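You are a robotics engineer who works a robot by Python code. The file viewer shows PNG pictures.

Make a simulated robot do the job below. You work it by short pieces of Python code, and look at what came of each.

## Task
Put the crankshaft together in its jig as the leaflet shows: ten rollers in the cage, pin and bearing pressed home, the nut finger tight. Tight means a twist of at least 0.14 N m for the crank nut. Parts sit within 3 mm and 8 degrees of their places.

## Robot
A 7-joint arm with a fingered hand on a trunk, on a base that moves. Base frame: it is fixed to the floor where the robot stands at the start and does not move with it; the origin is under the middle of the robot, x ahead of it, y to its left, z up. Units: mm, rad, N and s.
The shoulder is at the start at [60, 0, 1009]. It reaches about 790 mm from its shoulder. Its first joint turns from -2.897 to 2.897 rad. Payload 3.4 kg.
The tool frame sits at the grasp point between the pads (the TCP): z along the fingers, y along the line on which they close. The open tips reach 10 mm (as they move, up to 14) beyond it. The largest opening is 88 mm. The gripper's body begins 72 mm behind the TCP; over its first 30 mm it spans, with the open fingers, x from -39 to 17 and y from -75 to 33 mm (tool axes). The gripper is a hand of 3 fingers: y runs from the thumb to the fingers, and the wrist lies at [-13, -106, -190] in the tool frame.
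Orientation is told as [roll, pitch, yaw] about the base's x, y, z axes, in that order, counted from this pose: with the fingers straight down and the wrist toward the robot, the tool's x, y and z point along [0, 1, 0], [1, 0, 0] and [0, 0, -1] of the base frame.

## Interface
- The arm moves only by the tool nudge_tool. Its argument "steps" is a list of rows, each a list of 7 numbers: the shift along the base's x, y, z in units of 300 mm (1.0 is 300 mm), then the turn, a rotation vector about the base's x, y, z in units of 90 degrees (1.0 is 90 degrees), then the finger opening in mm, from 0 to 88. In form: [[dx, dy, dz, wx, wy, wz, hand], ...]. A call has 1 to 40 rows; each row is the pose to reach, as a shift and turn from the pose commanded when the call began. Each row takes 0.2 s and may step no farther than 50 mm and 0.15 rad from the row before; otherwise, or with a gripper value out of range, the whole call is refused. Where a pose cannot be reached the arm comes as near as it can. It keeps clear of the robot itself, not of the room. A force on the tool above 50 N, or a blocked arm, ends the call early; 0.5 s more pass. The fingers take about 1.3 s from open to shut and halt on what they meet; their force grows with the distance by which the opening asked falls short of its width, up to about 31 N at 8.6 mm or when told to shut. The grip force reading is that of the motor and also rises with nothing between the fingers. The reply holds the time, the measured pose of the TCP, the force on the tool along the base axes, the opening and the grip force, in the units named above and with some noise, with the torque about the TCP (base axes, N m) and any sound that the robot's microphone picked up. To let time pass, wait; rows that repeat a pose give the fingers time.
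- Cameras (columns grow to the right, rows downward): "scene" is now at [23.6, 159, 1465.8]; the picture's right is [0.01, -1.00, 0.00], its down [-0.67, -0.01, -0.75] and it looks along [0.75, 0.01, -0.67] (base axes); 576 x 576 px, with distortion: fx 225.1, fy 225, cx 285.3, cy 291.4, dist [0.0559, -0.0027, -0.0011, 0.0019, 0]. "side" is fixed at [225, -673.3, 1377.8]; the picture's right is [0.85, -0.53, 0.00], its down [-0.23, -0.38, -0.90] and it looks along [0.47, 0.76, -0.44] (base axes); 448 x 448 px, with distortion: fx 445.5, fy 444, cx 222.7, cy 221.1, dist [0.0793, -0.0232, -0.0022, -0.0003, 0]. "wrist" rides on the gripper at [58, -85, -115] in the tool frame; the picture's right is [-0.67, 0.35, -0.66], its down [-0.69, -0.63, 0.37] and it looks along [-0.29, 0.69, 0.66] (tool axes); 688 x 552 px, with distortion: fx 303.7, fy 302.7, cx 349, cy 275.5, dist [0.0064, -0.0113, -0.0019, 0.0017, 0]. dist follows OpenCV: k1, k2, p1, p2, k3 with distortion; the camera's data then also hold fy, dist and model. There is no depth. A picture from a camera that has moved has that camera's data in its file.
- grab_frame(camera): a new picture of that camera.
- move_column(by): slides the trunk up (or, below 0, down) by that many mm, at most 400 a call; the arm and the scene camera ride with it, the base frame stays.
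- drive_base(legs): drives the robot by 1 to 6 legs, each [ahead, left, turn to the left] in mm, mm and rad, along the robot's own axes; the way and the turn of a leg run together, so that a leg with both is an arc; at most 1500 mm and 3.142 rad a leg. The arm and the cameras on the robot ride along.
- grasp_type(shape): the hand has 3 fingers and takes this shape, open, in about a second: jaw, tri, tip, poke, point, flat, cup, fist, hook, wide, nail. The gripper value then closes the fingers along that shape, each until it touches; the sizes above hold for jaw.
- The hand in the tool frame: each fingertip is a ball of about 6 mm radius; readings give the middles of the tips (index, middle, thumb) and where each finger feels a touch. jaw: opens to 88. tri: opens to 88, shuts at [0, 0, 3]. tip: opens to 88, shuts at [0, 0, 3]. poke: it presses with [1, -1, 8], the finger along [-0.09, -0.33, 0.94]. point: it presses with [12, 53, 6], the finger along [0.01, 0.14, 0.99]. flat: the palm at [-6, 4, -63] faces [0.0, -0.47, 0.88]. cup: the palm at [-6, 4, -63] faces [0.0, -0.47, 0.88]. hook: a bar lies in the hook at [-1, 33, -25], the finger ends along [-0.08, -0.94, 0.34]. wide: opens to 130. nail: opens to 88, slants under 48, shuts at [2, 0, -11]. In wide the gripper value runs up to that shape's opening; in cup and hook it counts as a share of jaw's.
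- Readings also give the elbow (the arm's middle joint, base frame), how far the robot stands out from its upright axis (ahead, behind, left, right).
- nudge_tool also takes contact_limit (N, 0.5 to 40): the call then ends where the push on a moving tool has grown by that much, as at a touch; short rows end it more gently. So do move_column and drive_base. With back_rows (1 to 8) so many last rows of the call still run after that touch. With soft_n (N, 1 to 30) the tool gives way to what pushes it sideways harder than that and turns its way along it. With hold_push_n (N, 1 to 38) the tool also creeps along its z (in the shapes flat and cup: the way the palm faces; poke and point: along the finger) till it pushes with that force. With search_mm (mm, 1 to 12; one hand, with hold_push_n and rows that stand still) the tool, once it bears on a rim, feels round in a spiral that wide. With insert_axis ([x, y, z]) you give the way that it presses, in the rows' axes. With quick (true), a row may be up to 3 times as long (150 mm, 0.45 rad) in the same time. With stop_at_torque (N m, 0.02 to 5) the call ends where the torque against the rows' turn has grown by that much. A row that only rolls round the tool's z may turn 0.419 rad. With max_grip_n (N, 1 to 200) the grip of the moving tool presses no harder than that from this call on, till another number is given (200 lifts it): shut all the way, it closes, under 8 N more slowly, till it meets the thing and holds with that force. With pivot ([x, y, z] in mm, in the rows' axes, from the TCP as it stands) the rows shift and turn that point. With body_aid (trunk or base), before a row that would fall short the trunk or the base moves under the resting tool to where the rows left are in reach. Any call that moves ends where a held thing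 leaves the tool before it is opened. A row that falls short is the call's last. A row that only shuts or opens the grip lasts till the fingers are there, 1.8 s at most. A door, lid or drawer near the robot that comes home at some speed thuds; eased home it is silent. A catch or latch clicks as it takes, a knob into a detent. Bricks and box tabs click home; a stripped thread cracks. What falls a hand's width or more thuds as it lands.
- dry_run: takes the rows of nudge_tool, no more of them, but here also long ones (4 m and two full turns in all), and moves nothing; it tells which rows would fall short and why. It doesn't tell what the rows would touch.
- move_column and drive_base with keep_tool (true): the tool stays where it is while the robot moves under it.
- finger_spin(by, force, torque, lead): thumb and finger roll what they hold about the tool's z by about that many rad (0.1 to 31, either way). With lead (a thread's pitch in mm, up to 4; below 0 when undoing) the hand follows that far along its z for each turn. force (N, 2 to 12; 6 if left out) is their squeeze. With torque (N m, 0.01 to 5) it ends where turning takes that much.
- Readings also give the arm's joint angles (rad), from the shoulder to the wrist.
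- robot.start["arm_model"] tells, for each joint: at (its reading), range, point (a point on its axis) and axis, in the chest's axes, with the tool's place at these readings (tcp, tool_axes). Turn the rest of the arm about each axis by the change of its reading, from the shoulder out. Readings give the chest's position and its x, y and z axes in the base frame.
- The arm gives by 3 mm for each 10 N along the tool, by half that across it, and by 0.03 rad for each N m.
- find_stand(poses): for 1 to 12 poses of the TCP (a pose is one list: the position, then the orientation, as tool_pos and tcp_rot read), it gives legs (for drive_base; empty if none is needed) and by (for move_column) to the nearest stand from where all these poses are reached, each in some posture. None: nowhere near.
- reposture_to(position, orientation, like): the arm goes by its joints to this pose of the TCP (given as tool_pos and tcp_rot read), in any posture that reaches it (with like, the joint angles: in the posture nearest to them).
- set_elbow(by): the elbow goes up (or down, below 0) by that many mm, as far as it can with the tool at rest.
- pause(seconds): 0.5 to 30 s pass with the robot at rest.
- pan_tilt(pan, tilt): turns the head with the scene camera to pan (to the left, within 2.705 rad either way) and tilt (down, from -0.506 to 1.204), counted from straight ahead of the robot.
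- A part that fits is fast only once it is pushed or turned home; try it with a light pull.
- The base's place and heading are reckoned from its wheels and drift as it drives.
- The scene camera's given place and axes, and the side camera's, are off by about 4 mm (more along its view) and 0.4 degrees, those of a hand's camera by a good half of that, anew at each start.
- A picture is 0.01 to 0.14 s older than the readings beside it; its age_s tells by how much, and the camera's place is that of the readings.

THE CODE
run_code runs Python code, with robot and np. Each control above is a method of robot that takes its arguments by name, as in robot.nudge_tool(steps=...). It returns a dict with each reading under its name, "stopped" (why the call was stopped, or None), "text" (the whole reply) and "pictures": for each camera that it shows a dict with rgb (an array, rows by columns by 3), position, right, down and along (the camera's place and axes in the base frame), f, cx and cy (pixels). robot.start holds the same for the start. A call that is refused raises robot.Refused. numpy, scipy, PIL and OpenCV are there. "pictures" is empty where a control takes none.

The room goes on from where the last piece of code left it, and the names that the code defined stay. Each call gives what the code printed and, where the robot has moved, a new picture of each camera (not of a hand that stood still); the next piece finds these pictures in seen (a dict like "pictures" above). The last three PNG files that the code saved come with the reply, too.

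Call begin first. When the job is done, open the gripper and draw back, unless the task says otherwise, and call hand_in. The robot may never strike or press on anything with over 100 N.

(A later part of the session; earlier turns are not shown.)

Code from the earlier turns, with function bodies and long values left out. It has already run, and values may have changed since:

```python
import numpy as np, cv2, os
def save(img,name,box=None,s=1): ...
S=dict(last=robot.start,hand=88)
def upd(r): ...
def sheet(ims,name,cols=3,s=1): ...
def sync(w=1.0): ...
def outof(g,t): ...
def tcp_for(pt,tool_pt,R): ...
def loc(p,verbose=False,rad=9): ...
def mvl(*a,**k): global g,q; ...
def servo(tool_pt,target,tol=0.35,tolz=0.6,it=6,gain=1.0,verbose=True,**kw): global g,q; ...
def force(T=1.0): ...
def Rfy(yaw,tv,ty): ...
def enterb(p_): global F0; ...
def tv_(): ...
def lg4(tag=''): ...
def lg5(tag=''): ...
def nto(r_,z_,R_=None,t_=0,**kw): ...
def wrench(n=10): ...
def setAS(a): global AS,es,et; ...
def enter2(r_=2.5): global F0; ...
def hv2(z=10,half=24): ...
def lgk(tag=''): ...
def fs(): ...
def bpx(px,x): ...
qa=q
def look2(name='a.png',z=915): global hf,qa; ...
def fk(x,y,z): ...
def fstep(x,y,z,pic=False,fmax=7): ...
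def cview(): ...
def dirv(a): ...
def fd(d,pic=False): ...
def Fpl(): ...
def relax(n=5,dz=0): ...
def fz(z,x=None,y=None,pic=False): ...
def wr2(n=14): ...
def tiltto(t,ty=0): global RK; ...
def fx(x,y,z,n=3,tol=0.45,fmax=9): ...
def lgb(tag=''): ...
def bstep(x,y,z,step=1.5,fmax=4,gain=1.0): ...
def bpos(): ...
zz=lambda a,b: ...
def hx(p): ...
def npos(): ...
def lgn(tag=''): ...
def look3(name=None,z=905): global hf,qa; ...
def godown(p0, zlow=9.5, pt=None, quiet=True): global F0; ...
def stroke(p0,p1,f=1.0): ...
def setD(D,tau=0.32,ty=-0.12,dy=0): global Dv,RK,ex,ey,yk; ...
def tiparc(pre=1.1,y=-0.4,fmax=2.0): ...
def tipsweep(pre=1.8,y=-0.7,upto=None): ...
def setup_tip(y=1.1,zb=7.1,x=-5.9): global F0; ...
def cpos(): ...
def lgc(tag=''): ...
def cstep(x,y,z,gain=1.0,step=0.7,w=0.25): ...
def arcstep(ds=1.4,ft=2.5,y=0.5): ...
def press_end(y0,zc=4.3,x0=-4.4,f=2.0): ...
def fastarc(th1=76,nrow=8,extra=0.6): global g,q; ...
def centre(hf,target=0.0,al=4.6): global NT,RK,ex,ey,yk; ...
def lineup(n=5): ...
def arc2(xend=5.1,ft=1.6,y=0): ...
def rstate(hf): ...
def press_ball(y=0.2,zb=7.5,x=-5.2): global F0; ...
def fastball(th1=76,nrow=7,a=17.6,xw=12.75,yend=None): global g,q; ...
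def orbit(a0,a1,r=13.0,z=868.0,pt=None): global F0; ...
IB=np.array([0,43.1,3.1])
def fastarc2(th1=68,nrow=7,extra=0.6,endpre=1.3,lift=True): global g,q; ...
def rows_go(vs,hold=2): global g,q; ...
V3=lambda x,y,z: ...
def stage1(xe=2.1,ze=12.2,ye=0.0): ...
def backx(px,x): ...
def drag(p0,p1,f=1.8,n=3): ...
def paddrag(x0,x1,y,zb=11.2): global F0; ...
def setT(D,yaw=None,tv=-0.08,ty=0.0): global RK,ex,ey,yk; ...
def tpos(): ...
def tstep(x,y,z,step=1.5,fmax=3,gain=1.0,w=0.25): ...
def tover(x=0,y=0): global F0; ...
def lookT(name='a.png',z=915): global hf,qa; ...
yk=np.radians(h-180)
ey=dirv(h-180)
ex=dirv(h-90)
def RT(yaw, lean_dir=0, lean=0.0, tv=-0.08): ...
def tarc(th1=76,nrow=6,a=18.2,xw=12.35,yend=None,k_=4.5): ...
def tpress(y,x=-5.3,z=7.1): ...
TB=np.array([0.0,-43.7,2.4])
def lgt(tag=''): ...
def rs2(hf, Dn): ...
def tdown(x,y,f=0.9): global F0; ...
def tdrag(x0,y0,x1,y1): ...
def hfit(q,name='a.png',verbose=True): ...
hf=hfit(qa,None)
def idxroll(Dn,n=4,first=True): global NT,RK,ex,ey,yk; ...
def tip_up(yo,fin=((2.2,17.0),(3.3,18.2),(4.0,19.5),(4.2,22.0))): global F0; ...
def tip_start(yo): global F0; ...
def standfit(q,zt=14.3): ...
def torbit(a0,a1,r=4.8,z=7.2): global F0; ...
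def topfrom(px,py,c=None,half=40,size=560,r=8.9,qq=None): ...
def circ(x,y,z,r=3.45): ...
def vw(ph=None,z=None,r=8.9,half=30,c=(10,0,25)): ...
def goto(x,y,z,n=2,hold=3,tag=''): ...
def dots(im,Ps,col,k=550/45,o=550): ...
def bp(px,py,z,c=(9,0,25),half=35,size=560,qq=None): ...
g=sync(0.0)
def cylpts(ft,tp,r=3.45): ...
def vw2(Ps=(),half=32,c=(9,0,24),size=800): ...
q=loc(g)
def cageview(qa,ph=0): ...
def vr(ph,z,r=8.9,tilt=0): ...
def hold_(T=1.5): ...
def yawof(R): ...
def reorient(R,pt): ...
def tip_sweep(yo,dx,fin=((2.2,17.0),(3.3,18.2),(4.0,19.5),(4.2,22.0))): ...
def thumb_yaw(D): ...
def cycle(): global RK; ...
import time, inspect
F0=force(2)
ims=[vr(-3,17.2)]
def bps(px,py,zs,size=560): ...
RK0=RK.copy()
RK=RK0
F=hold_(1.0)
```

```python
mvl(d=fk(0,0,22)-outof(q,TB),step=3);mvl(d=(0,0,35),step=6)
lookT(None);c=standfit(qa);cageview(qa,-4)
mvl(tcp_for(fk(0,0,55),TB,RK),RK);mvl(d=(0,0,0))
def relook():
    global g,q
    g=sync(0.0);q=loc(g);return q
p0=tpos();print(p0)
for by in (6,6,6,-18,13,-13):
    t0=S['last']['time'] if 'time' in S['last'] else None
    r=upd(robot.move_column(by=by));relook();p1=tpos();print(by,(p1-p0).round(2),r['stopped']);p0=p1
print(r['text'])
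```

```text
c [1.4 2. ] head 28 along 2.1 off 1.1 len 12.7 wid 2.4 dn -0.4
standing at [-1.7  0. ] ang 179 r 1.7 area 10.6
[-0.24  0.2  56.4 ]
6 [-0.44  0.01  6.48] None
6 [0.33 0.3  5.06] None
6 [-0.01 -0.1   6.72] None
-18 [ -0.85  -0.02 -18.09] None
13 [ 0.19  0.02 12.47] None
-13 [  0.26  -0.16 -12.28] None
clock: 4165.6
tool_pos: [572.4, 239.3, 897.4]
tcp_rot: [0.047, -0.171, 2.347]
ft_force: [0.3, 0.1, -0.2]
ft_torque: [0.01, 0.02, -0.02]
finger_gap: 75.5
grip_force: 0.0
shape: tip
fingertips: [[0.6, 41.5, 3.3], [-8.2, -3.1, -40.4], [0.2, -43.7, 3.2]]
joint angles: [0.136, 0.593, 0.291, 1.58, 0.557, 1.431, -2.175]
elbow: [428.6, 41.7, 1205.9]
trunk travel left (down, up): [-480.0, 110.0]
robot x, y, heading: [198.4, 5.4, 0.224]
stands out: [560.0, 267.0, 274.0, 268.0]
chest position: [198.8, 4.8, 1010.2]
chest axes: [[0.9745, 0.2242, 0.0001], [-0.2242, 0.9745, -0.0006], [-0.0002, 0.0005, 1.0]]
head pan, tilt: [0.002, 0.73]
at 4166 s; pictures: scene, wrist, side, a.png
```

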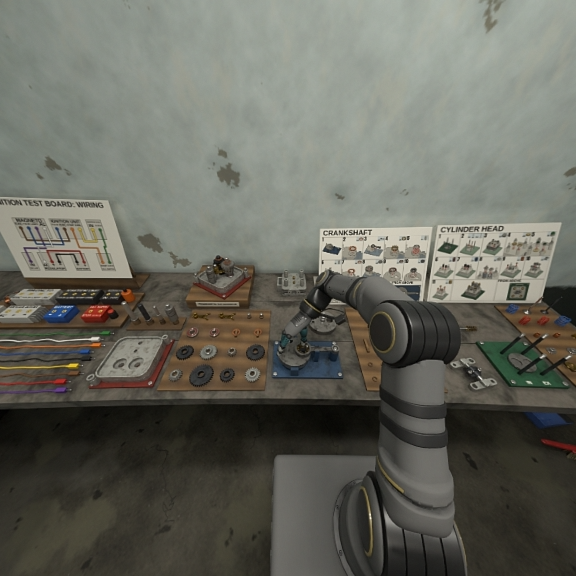

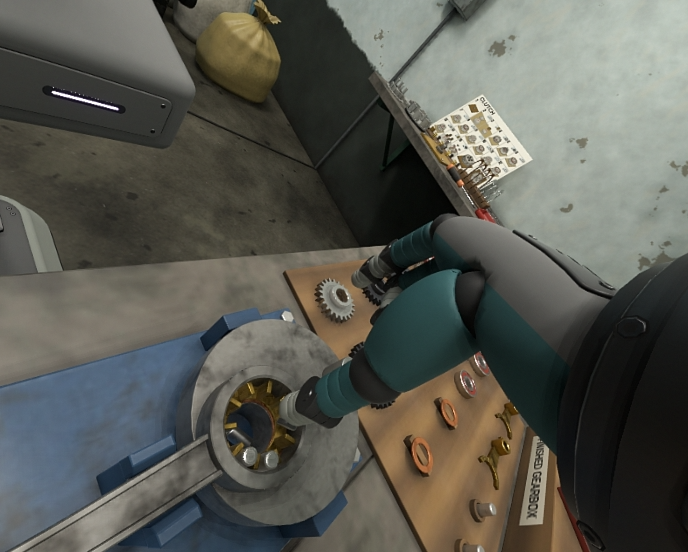

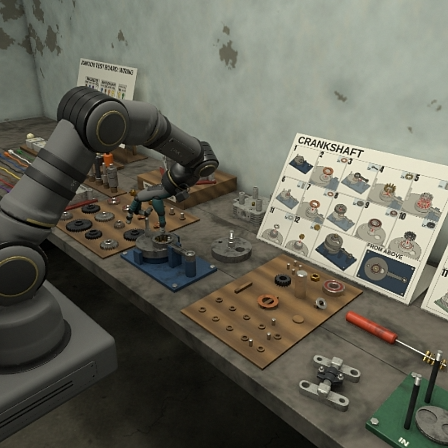

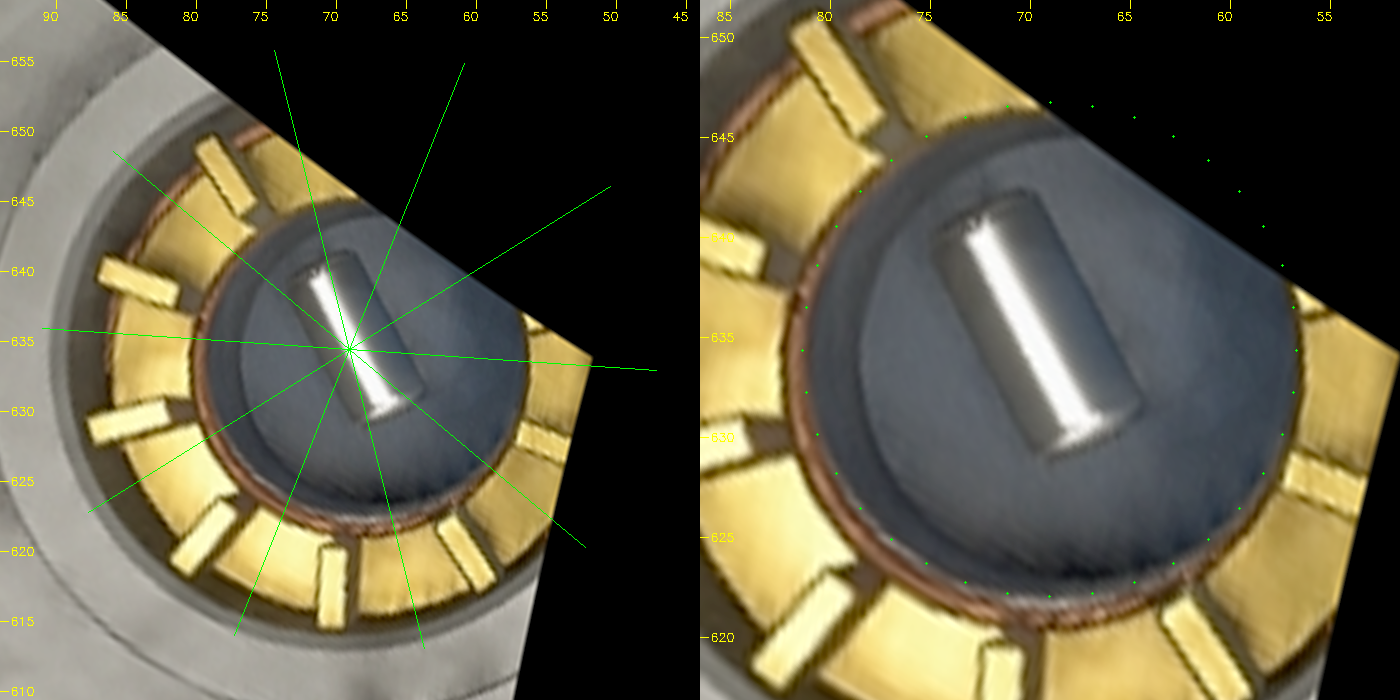

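```python
def setD(D):
    global ex,ey
    ex=dirv(D);ey=dirv(D+90)
def cycle(maxoff=1.3):
    global RK,yk
    ims=[];h=(np.degrees(hf['h'])+40)%180-40;h,off,al=rs2(hf,h)
    if abs(off)>maxoff:
        reorient(Rfy(np.radians(h),0.4,0.12),IB);ims.append(look3());ims+=idxroll(h,n=5)[-1:]
        if hf['len']<8: return ims
        h,off,al=rs2(hf,h)
    if al<0: h+=180
    h,off,al=rs2(hf,h);setD(h);y=thumb_yaw(h);yk=np.radians(y);RK=RT(y,h,0.02);print('D %.0f off %.1f al %.1f yaw %.0f'%(h,off,al,y))
    if abs(off)>1.6: return ims
    reorient(RK,TB);lookT(None);h,off,al=rs2(hf,h);setD(h);mvl(d=(0,0,15))
    if al<3.8:
        x0=max(al-6.0,-4.6);tdrag(x0,off,x0+5.2-al,off);ims.append(lookT(None));h,off,al=rs2(hf,h);setD(h);mvl(d=(0,0,15))
        if al<3.8 or abs(off)>1.6: return ims
    dx=tip_start(off)
    if dx is not None: tip_sweep(off,dx)
    mvl(d=-2*ex+np.array([0,0,6]),step=3,hold=1);ims.append(lookT(None));return ims
t0=time.time()
mvl(d=(0,0,20));lookT(None)
ims=cycle();sheet(ims,'a.png',cols=2);print(time.time()-t0)
```

```text
c [1.4 1.9] head 27 along 2.1 off 1.0 len 12.4 wid 2.1 dn -0.4
D 27 off 1.0 al 2.1 yaw 27
c [1.4 2. ] head 28 along 2.2 off 1.1 len 12.5 wid 2.4 dn -0.2
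over thumb x -2.0 y 0.2 z 45.5 | Fx 0.0 Fy 0.0 Fz 0.0   
 thumb x -3.1 y 1.5 z 12.4 | Fx -0.1 Fy -0.4 Fz 0.3 touch dx -0.6 dy -0.1 dz -6.6  
 thumb x -4.3 y 1.1 z 12.0 | Fx 0.3 Fy -0.0 Fz 0.9 touch dx 1.2 dy -0.0 dz -5.7  
drag thumb x -1.9 y 1.6 z 11.6 | Fx -0.3 Fy -0.1 Fz 1.1 touch dx -1.5 dy 0.5 dz -6.0  
c [2.4 2.1] head 28 along 3.1 off 0.7 len 12.6 wid 2.6 dn -0.1
84.18848896026611
at 4197 s; pictures: scene, wrist, side, a.png
```

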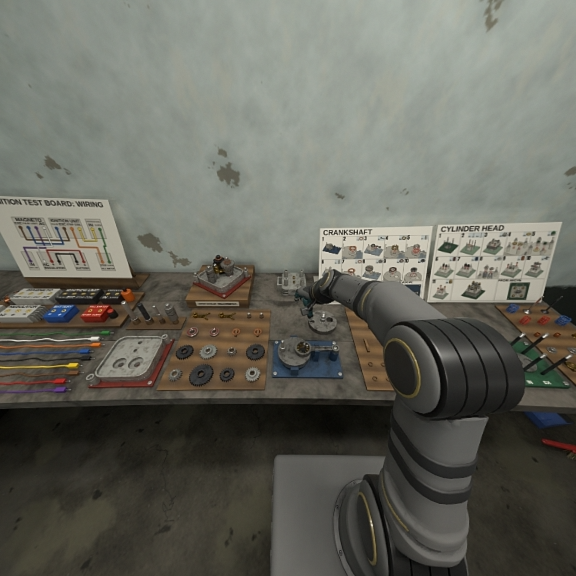

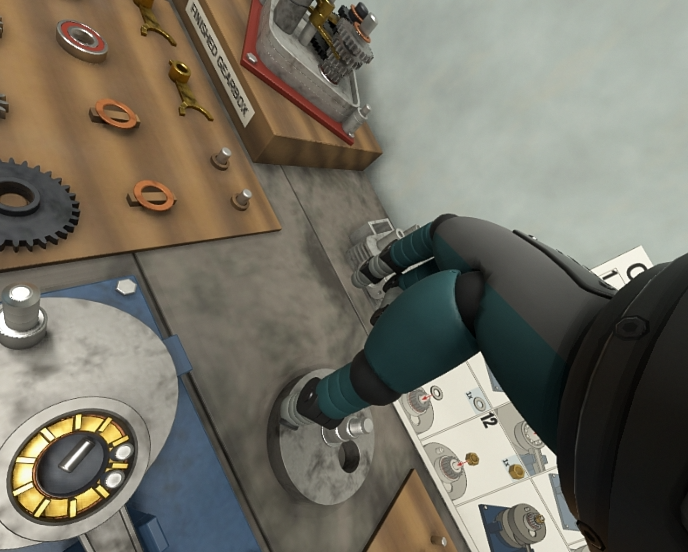

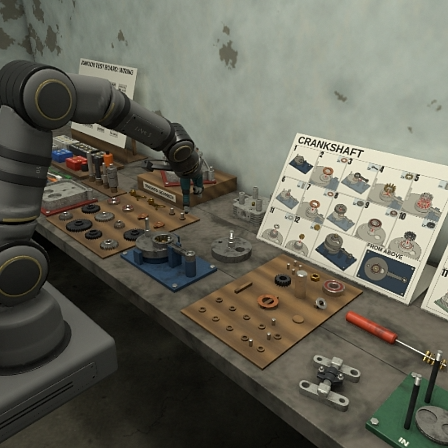

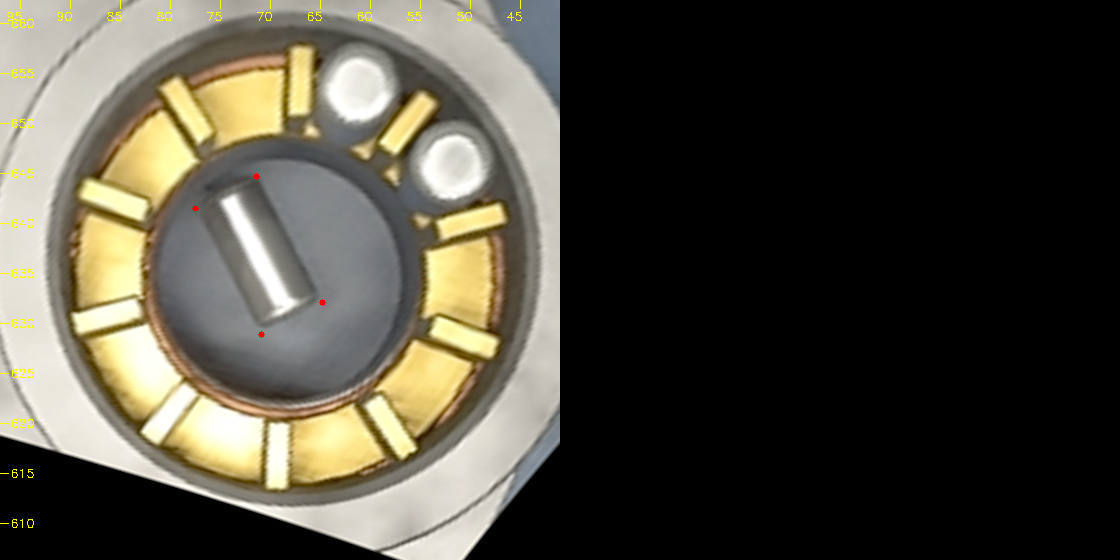

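```python
t0=time.time()
for k in range(2):
    ims=cycle()
    if hf['len']<8 or 'fin' in S.get('dummy',''): break
    h,off,al=rs2(hf,28)
    if al>=3.8 or abs(off)>1.3: break
sheet(ims,'a.png',cols=2);print(time.time()-t0)
```

```text
D 28 off 0.7 al 3.1 yaw 28
c [2.5 2. ] head 28 along 3.1 off 0.6 len 12.5 wid 2.4 dn -0.2
over thumb x -2.5 y 0.6 z 45.7 | Fx 0.0 Fy 0.0 Fz 0.0   
 thumb x -3.6 y 0.6 z 11.8 | Fx 0.0 Fy -0.1 Fz 1.0 touch dx -1.2 dy 0.2 dz -5.6  
drag thumb x -0.9 y 0.6 z 12.1 | Fx -0.2 Fy -0.6 Fz 0.7   
c [3.5 3.2] head 27 along 4.6 off 1.2 len 12.5 wid 2.3 dn -0.2
over thumb x -1.8 y 1.7 z 44.5 | Fx 0.0 Fy 0.0 Fz 0.0   
set thumb x -4.9 y 1.1 z 14.9 | Fx 0.0 Fy 0.0 Fz 0.0   
 thumb x -5.0 y 0.8 z 10.1 | Fx -0.3 Fy -0.1 Fz 0.9 touch dx 2.5 dy -0.5 dz -4.0  
 thumb x -4.5 y 1.0 z 7.4 | Fx -0.9 Fy -0.6 Fz 1.2 touch dx 2.3 dy 0.2 dz -1.8  
 thumb x -5.8 y 1.5 z 5.3 | Fx -1.0 Fy -0.7 Fz 2.9 touch dx -2.3 dy 0.3 dz -2.9  
 thumb x -4.7 y 1.0 z 5.1 | Fx -2.5 Fy -0.4 Fz 0.8 touch dx 0.8 dy 1.2 dz 0.7  
s1 thumb x -2.1 y 0.3 z 14.7 | Fx -0.1 Fy -0.2 Fz 0.1   
lost
c [4.  2.7] head 30 along 4.8 off 0.3 len 12.4 wid 2.3 dn -0.2
117.18531560897827
at 4242 s; pictures: scene, wrist, side, a.png
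```

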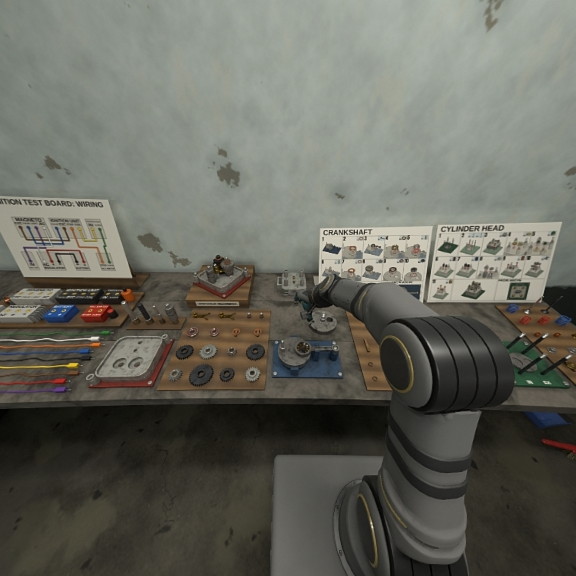

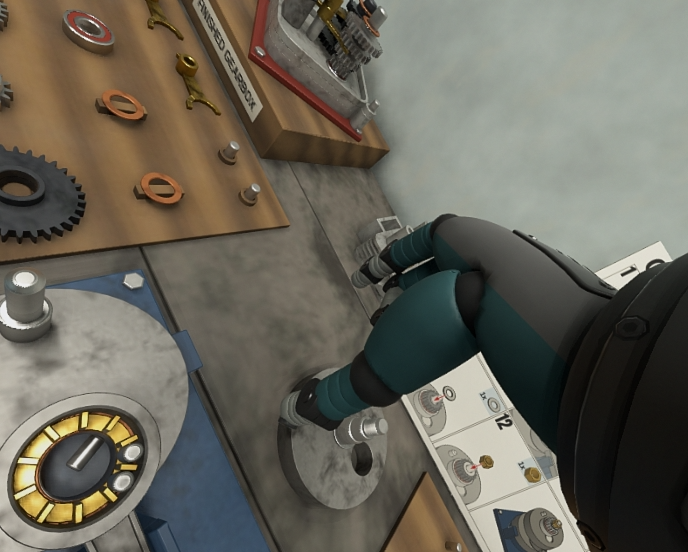

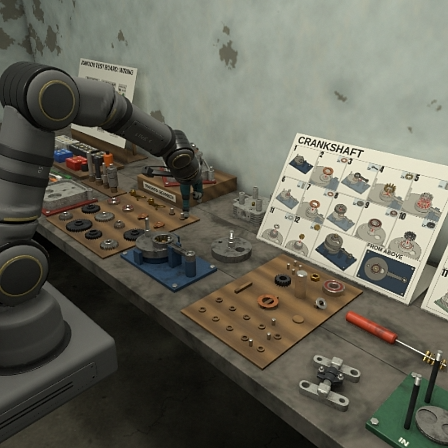

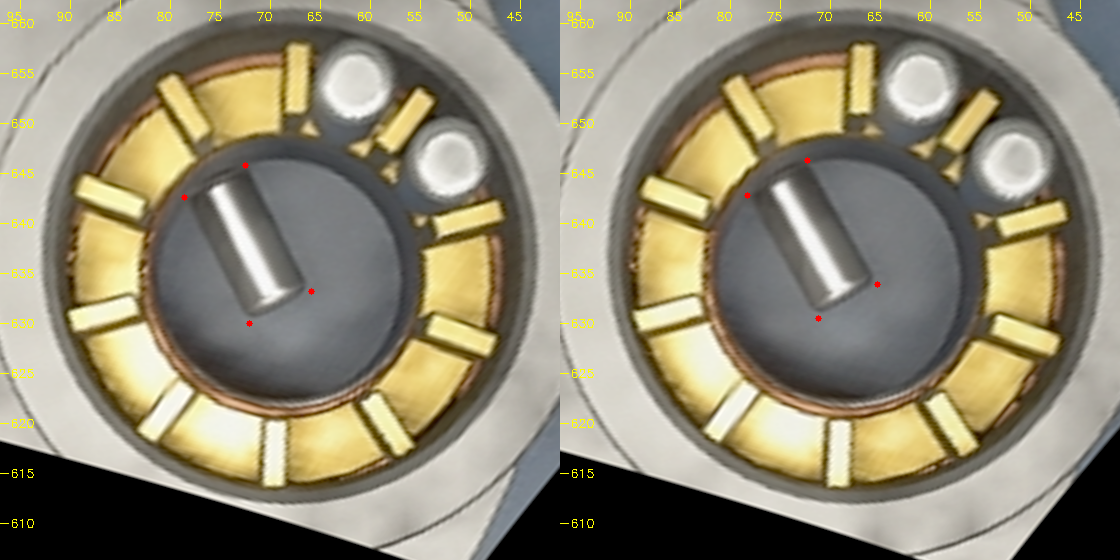

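```python
t0=time.time()
h,off,al=rs2(hf,30);setD(h);RK=RT(30,h,0.02);mvl(d=(0,0,15))
dx=tip_start(off);print(dx)
if dx is not None: tip_sweep(off,max(dx,-0.2))
mvl(d=-2*ex+np.array([0,0,6]),step=3,hold=1);save(lookT(None),'a.png');print(time.time()-t0)
```

```text
over thumb x -1.7 y 0.3 z 45.1 | Fx 0.0 Fy 0.0 Fz 0.0   
set thumb x -5.0 y 0.0 z 14.3 | Fx 0.0 Fy 0.0 Fz 0.0   
 thumb x -5.3 y 1.5 z 9.8 | Fx -0.8 Fy -0.0 Fz 1.5 touch dx 1.3 dy -0.5 dz -4.0  
 thumb x -6.1 y 0.7 z 7.9 | Fx -0.5 Fy -0.0 Fz 3.6 touch dx -2.5 dy 0.8 dz -0.2  
 thumb x -4.2 y -0.4 z 5.8 | Fx -1.9 Fy 0.1 Fz 1.1 touch dx 0.1 dy 0.0 dz -0.9  
at [653.08  91.88 837.39] cmd [653.21  91.3  838.59] t 4260.4 gap 70.0 grip 0.2 tips [[0.0, 42.9, 3.1], [-8.2, -3.1, -40.4], [-7.4, -31.9, 2.8]] touch [[3.6, 38.3, -11.7], None, [-1.3, -39.2, -14.4]] F [2.49, 0.93, 21.45] T [-0.99, 1.33, 0.36] stop stopped in row 6: the force on the tool passed its limit at 54 N (the readings are from after the stop); the commanded pose is now the measured one
 thumb x -16.9 y 6.4 z 6.5 | Fx 2.3 Fy -0.9 Fz 21.5 touch dx 4.8 dy -0.1 dz 16.8 [[3.6, 38.3, -11.7], None] stopped in row 6: the force on the tool passed its limit at 54 N (the readings are from after the stop); the commanded pose is now the measured one
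 thumb x -5.5 y -0.5 z 5.1 | Fx -0.2 Fy -0.1 Fz 0.8 touch dx -1.3 dy 0.7 dz -2.2  
 thumb x -5.1 y -0.4 z 4.9 | Fx -1.0 Fy 0.1 Fz 0.7 touch dx -1.9 dy 2.6 dz -2.9  
 thumb x -4.8 y 0.5 z 4.9 | Fx -1.9 Fy -0.1 Fz 2.3 touch dx -3.8 dy 1.5 dz -4.3  
 thumb x -3.8 y 0.9 z 5.3 | Fx -4.3 Fy -0.3 Fz 0.5 touch dx 0.8 dy 1.0 dz 0.6  
-1.0
s1 thumb x -1.4 y -0.5 z 13.5 | Fx -4.5 Fy -0.2 Fz 3.7 touch dx 2.1 dy -0.7 dz -1.6  
fin thumb x 6.4 y 0.5 z 22.4 | Fx -0.6 Fy -0.0 Fz -0.1 touch dx 6.9 dy 0.8 dz 9.1  
c [7.1 5.5] head 91 along 5.4 off -7.2 len 5.6 wid 5.4 dn 0.7
89.39959621429443
at 4277 s; hardest force stop 54 N; pictures: scene, wrist, side, a.png
```

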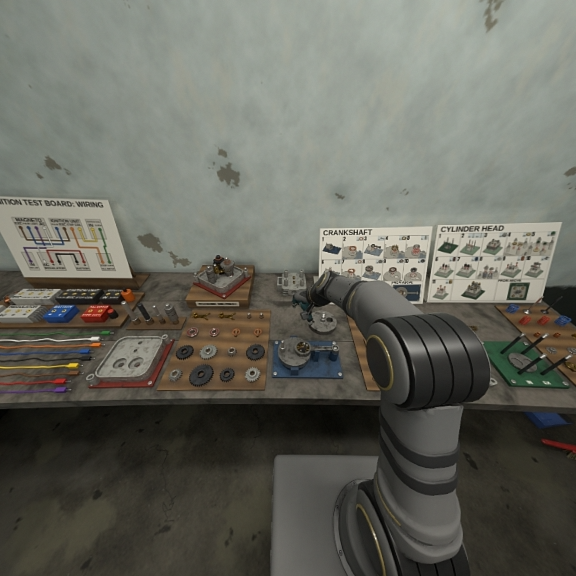

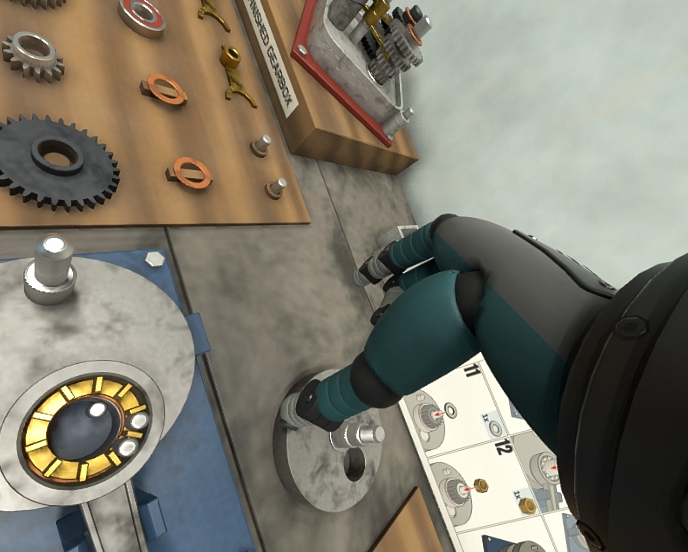

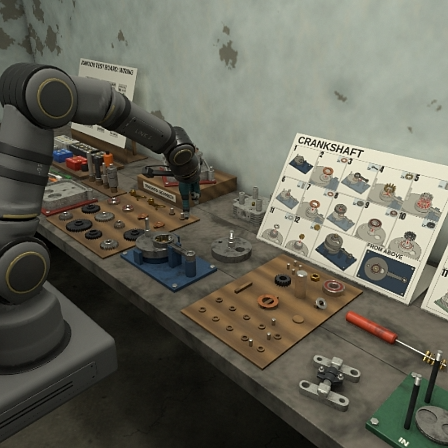

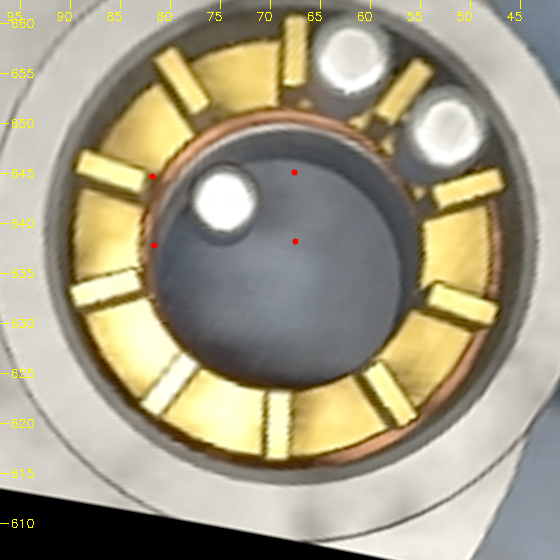

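```python
print(S['last']['text'])
print([ (j['range']) for j in robot.start['arm_model']['joints']] if 'joints' in robot.start['arm_model'] else robot.start['arm_model'])
c=standfit(qa);cageview(qa,-4)
```

```text
clock: 4277.2
tool_pos: [693.1, 229.5, 917.8]
tcp_rot: [-0.049, -0.002, 0.799]
ft_force: [0.2, 0.7, 0.5]
mean force: [0.51, -0.03, 0.19]
ft_torque: [-0.02, -0.02, 0.04]
finger_gap: 75.2
grip_force: 0.0
shape: tip
fingertips: [[0.5, 43.3, 4.3], [-8.2, -3.1, -40.4], [-0.6, -44.3, 2.1]]
joint angles: [-0.211, 0.298, -0.101, 1.848, 0.623, 0.457, -0.956]
elbow: [356.7, 60.5, 1247.3]
joints allow a turn about the tool's z of: [0.175, -1.92]
trunk travel left (down, up): [-481.0, 109.0]
robot x, y, heading: [198.4, 5.4, 0.224]
stands out: [579.0, 267.0, 274.0, 268.0]
chest position: [197.6, 5.1, 1007.6]
chest axes: [[0.9745, 0.2242, 0.0002], [-0.2242, 0.9745, -0.0006], [-0.0003, 0.0006, 1.0]]
head pan, tilt: [0.002, 0.73]
stops so far: 1, the hardest at 54 N
{'at': [0.46112, -0.20316, -0.56392, 2.04169, 0.53145, 0.98506, -1.26868], 'range': [[-2.86234, 2.86234], [-1.46608, 2.05949], [-2.56563, 2.56563], [0.03491, 2.56563], [-2.86234, 2.86234], [-2.00713, 2.00713], [-3.00197, 3.00197]], 'point': [[60.6, -0.2, -153.2], [60.8, -0.2, 0.3], [46.7, 6.8, 76.8], [31.2, -5.9, 261.2], [86.2, -95.4, 264.6], [198.3, -263.4, 202.7], [240.4, -263.4, 146.8]], 'axis': [[-0.0008, 0.0002, -1.0], [0.445, 0.8955, -0.0001], [-0.1799, 0.0896, 0.9796], [0.8449, 0.524, 0.1073], [0.5305, -0.7955, -0.2929], [0.7629, 0.2974, 0.574], [0.6012, 0.0002, -0.7991]], 'slides': [False, False, False, False, False, False, False], 'tcp': [304.0, -250.7, 12.9], 'tool_axes': [[0.0, 1.0, 0.0002], [1.0, 0.0, -0.0008], [-0.0008, 0.0002, -1.0]]}
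standing at [6.6 5.6] ang 41 r 8.6 area 21.6
at 4277 s; pictures: a.png
```

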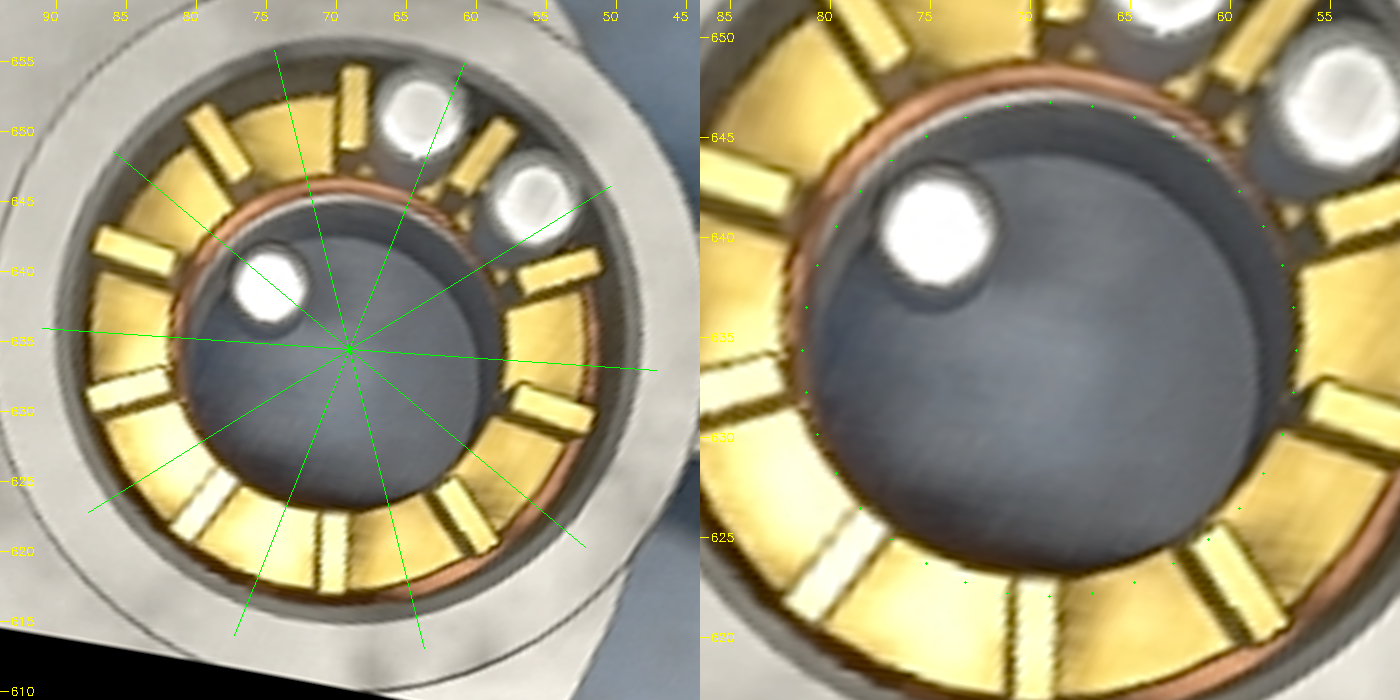

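```python
mvl(d=(0,0,25))
r=upd(robot.move_column(by=-100,keep_tool=True));sync();mvl(d=(0,0,0));print(r['stopped'],S['last']['joint angles'],S['last']['elbow'])
setD(43);RK=RT(36,43+180,0.10);yk=np.radians(36)
mvl(tcp_for(fk(0,0,100),TB,RK),RK);mvl(tcp_for(fk(0,0,60),TB,RK),RK);print(S['last']['joint angles'],S['last']['elbow'])
p0=tpos()
for k in range(4):
    rows_go([np.zeros(3)],hold=2);p1=tpos();print('zero',(p1-p0).round(2));p0=p1
for k in range(3):
    force(1.0);relook();p1=tpos();print('pause',(p1-p0).round(2));p0=p1
for by in (7,7,-14):
    r=upd(robot.move_column(by=by));relook();p1=tpos();print(by,(p1-p0).round(2),r['stopped']);p0=p1
print(S['last']['joint angles'],q['sig'])
```

```text
None [-0.326, 0.173, -0.23, 1.6, 0.391, 0.796, -0.67] [329.6, 53.5, 1162.2]
[-0.344, -0.056, -0.215, 2.072, 0.791, 0.508, -1.077] [278.5, 22.2, 1172.0]
zero [0.01 0.07 0.23]
zero [ 0.01  0.01 -0.04]
zero [-0.    0.    0.04]
zero [ 0.   -0.01 -0.04]
pause [-0.01  0.03  0.03]
pause [0.01 0.01 0.  ]
pause [ 0.   -0.   -0.03]
7 [0.13 0.05 6.64] None
7 [-0.01 -0.21  6.96] None
-14 [  0.26   0.46 -13.67] None
[-0.332, -0.058, -0.201, 2.068, 0.782, 0.511, -1.066] 0.04670299533451451
at 4291 s; pictures: scene, wrist, side
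```

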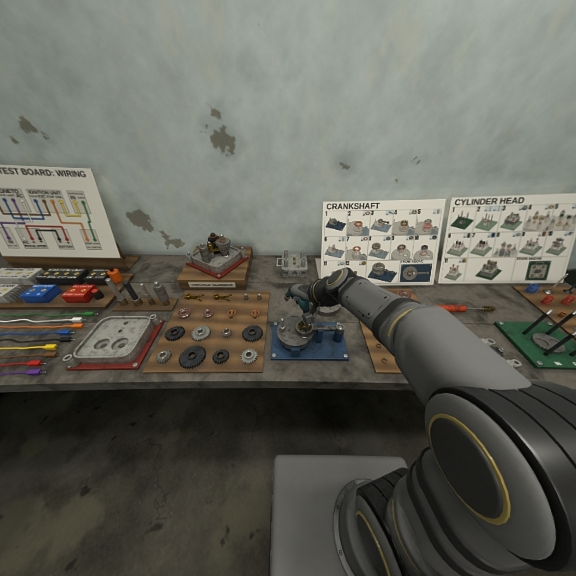

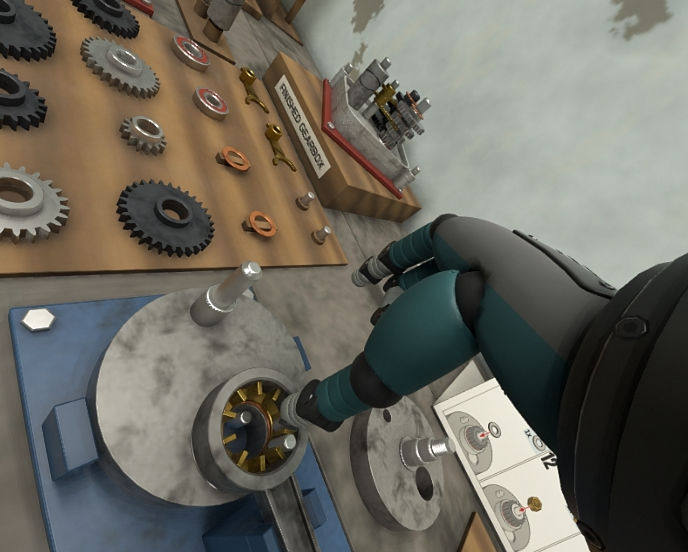

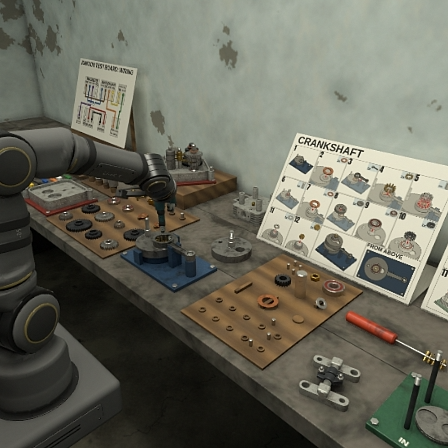

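```python
mvl(d=(0,0,30))
r=upd(robot.move_column(by=-70,keep_tool=True));sync();mvl(d=(0,0,0));print(r['stopped'],S['last']['joint angles'],S['last']['elbow'])
setD(42);RK=RT(36,42+180,0.08)
tover(-1,0)
mvl(d=fk(-1,0,26)-outof(q,TB),step=4);servo(TB,fk(-1.5,0,22),tol=0.5,tolz=1.0,it=3,verbose=False);lgt()
def col(by,tag=''):
    r=upd(robot.move_column(by=float(by)));S['cp']=S['cp']+np.array([0,0,by]);relook();lgt(tag);return r
for z in (15,10,6.2):
    col(z-tpos()[2])
    if np.linalg.norm(fs()-F0)>2.5: break
print(S['last']['joint angles'])
save(vr(-1,14.2),'a.png')
```

```text
None [-0.302, -0.122, -0.159, 1.813, 0.503, 0.761, -0.726] [260.5, 14.8, 1103.5]
over thumb x -1.1 y 0.1 z 44.8 | Fx 0.0 Fy 0.0 Fz 0.0   
 thumb x -1.7 y 0.0 z 21.4 | Fx 0.4 Fy 0.4 Fz 0.3   
 thumb x -1.7 y -0.2 z 14.9 | Fx 0.3 Fy 0.5 Fz 0.6   
 thumb x -1.8 y 0.4 z 10.2 | Fx 0.8 Fy -0.1 Fz -0.3   
 thumb x -1.7 y -0.2 z 7.2 | Fx -0.1 Fy 1.2 Fz 0.6   
[-0.337, -0.094, -0.197, 1.998, 0.63, 0.588, -0.902]
at 4302 s; pictures: scene, wrist, side, a.png
```

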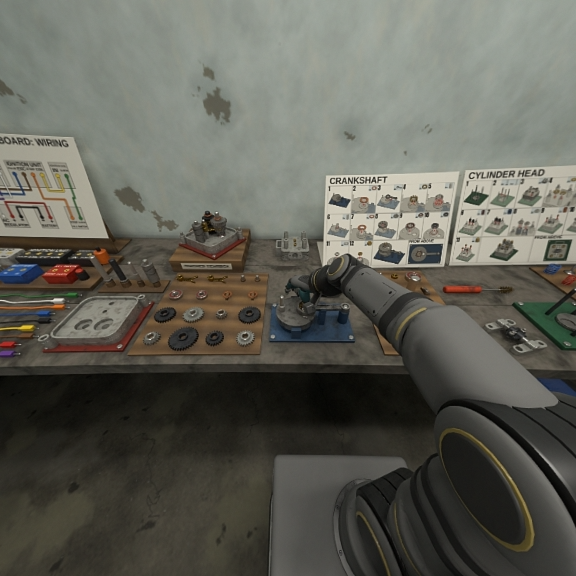

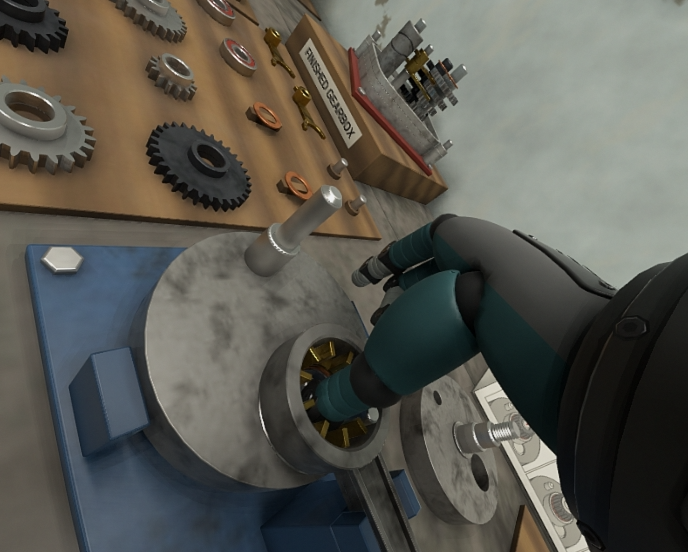

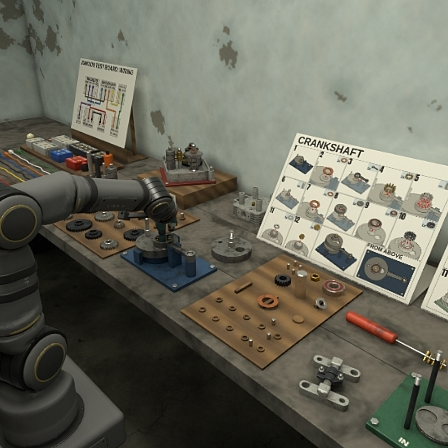

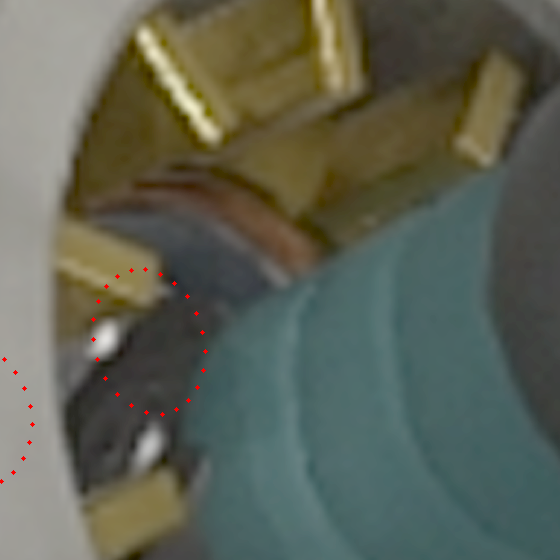

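```python
F0=force(2)
goto(0.2,-0.1,6.0,tag='press');F=hold_(1.0);relook();lgt()
ims=[vr(-1,14.2)]
sheet(ims,'a.png',cols=1)
```

```text
press thumb x -0.7 y -0.4 z 5.7 | Fx 0.2 Fy 0.1 Fz 1.9 touch dx -1.5 dy 2.3 dz -3.6  
held ang -21 thumb x -0.7 y -0.4 z 5.7 | Fx -0.4 Fy 0.2 Fz 2.1 touch dx -4.7 dy 3.7 dz -6.0  
 thumb x -0.9 y -0.3 z 5.5 | Fx -0.4 Fy 0.2 Fz 2.1 touch dx -4.8 dy 3.7 dz -6.0
at 4307 s; pictures: scene, wrist, side, a.png
```

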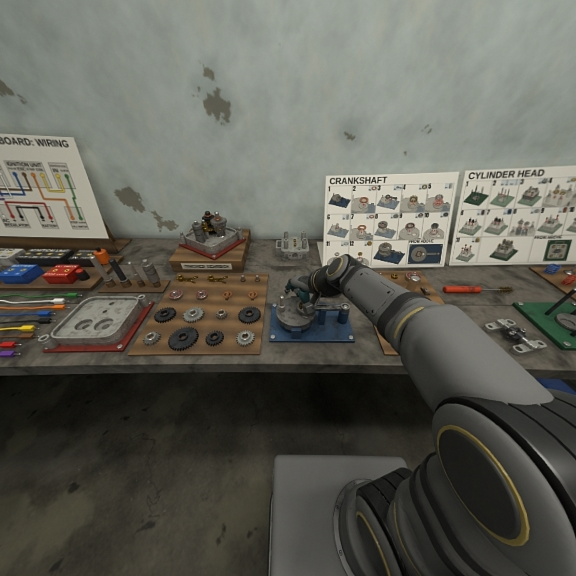

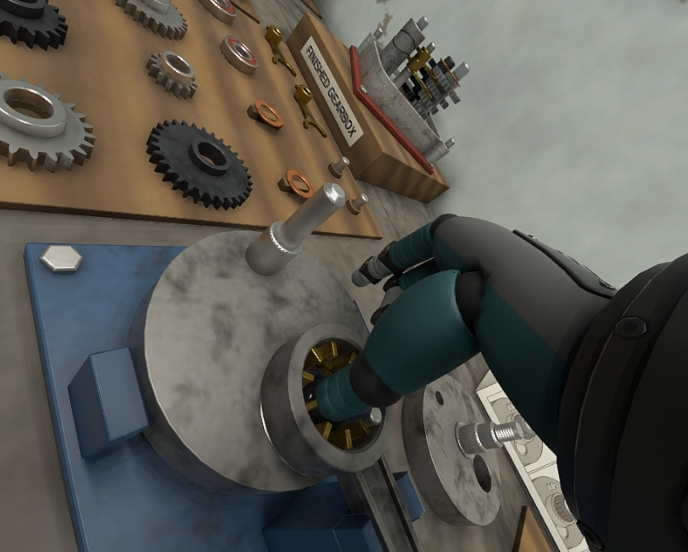

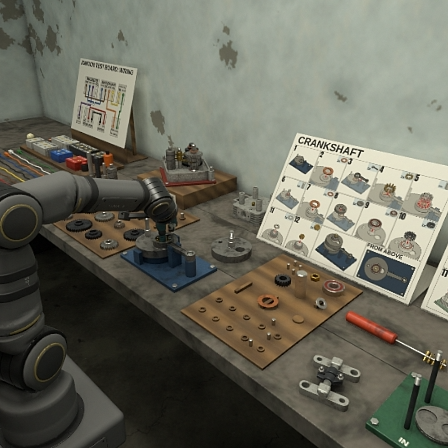

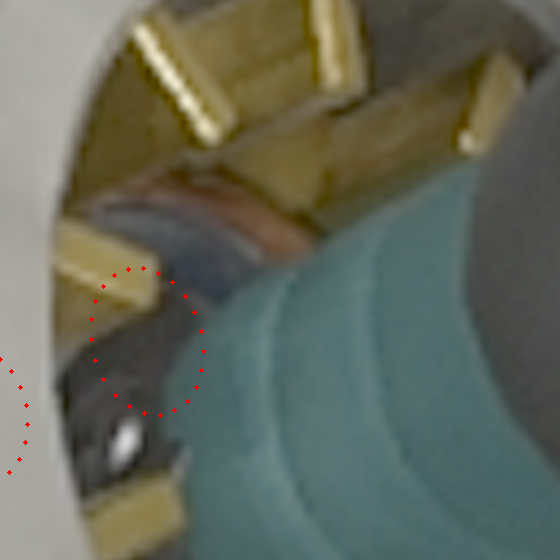

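```python
goto(0.9,-0.1,6.6,tag='press');F=hold_(1.2);relook();lgt()
if -F@ex<1.6:
    goto(1.7,-0.1,6.5,tag='press');F=hold_(1.2);relook();lgt()
save(vr(-1,14.2),'a.png')
```

```text
press thumb x 0.8 y -0.2 z 6.1 | Fx -2.3 Fy -0.1 Fz -0.3 touch dx 4.1 dy 1.1 dz 0.7  
held ang -8 thumb x 0.8 y -0.2 z 6.1 | Fx -2.7 Fy 0.4 Fz 0.2 touch dx 4.7 dy 0.4 dz -0.0  
 thumb x 0.4 y -0.4 z 6.2 | Fx -2.7 Fy 0.4 Fz 0.2 touch dx 4.7 dy 0.4 dz -0.0
at 4309 s; pictures: scene, wrist, side, a.png
```

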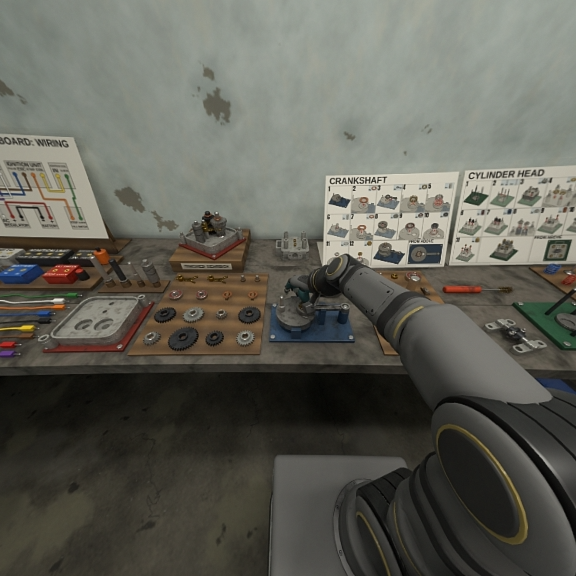

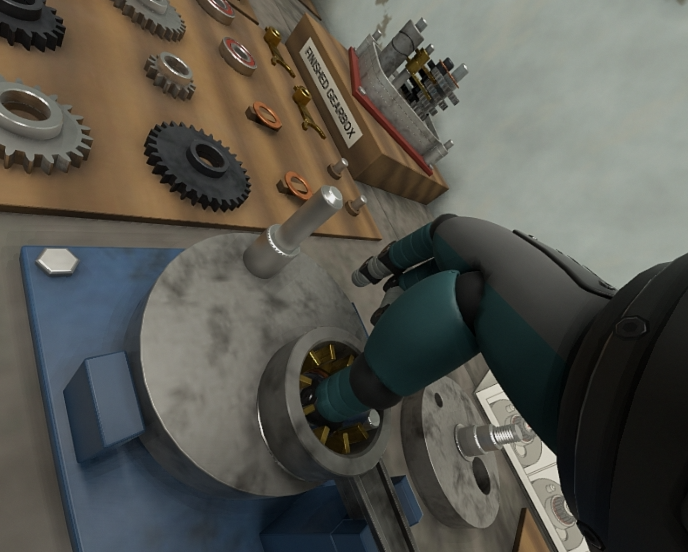

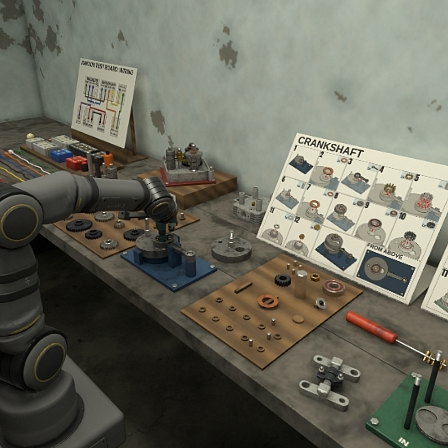

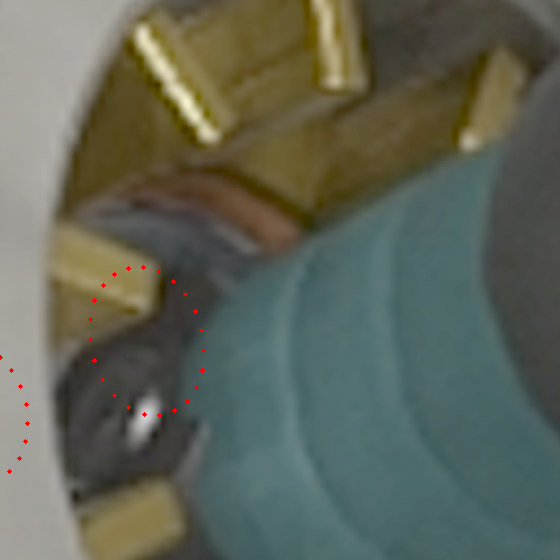

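```python
col(11,'up');F=hold_(0.8)
sheet([vr(3,25.2),vw2(size=560)],'a.png',cols=2)
```

```text
up thumb x 0.8 y -0.4 z 17.3 | Fx -2.8 Fy -0.7 Fz -0.6 touch dx 3.5 dy 1.0 dz 0.7  
held ang 8 thumb x 0.8 y -0.4 z 17.3 | Fx -4.1 Fy -0.6 Fz -0.4 touch dx 3.0 dy 0.6 dz 0.5
at 4311 s; pictures: scene, wrist, side, a.png
```

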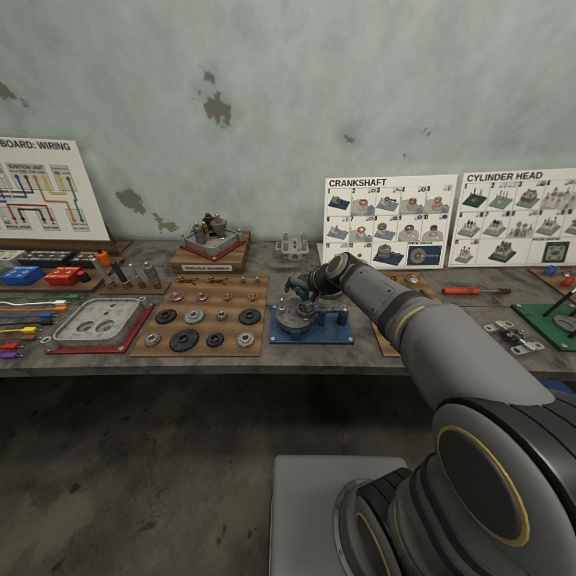

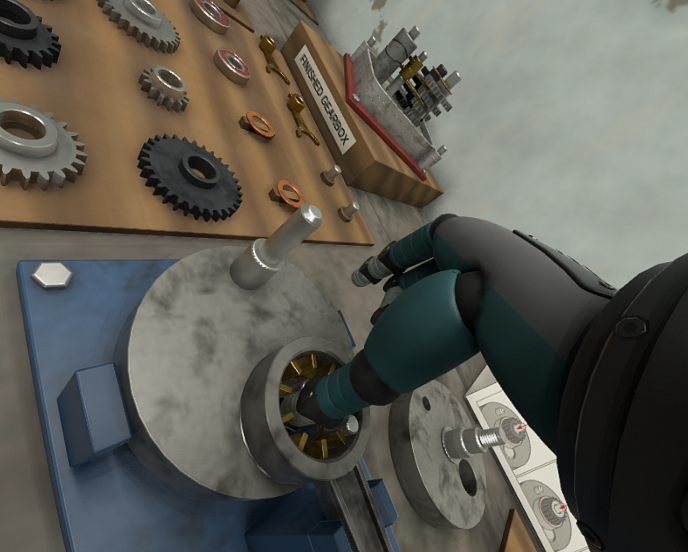

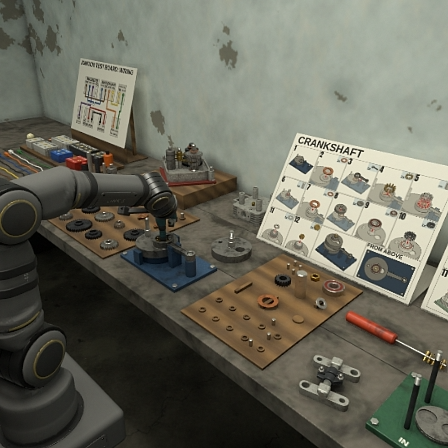

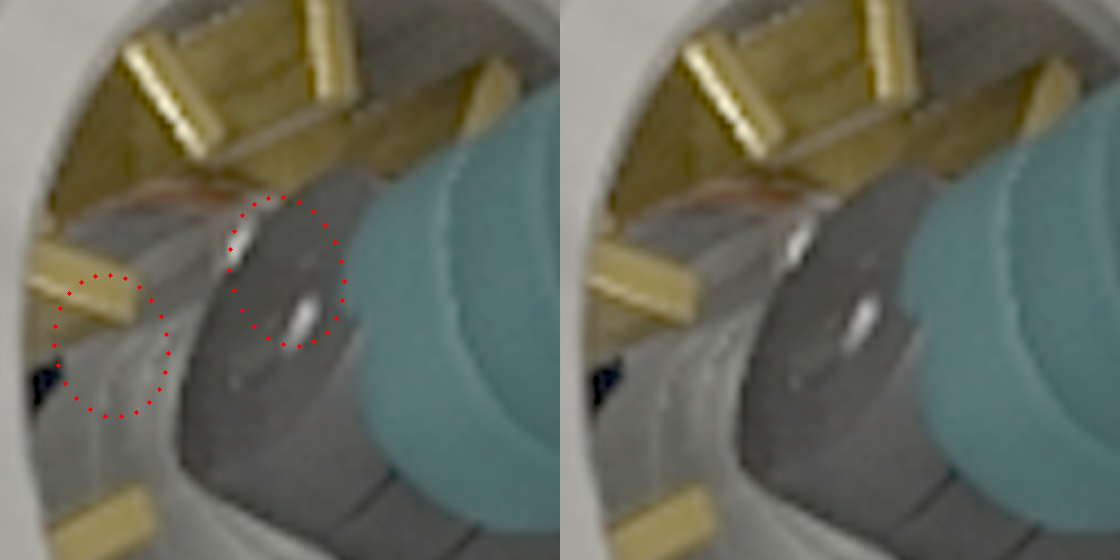

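```python
col(4.5,'up');F=hold_(0.6)
sheet([vr(4,29.5,r=10.2,tilt=10),vw2(size=560)],'a.png',cols=2)
```

```text
up thumb x 2.2 y 0.3 z 21.9 | Fx 0.8 Fy 0.3 Fz 0.3 touch dx 3.3 dy 0.7 dz -0.8  
held ang -176 thumb x 2.2 y 0.3 z 21.9 | Fx 0.1 Fy 0.0 Fz 0.2
at 4313 s; pictures: scene, wrist, side, a.png
```

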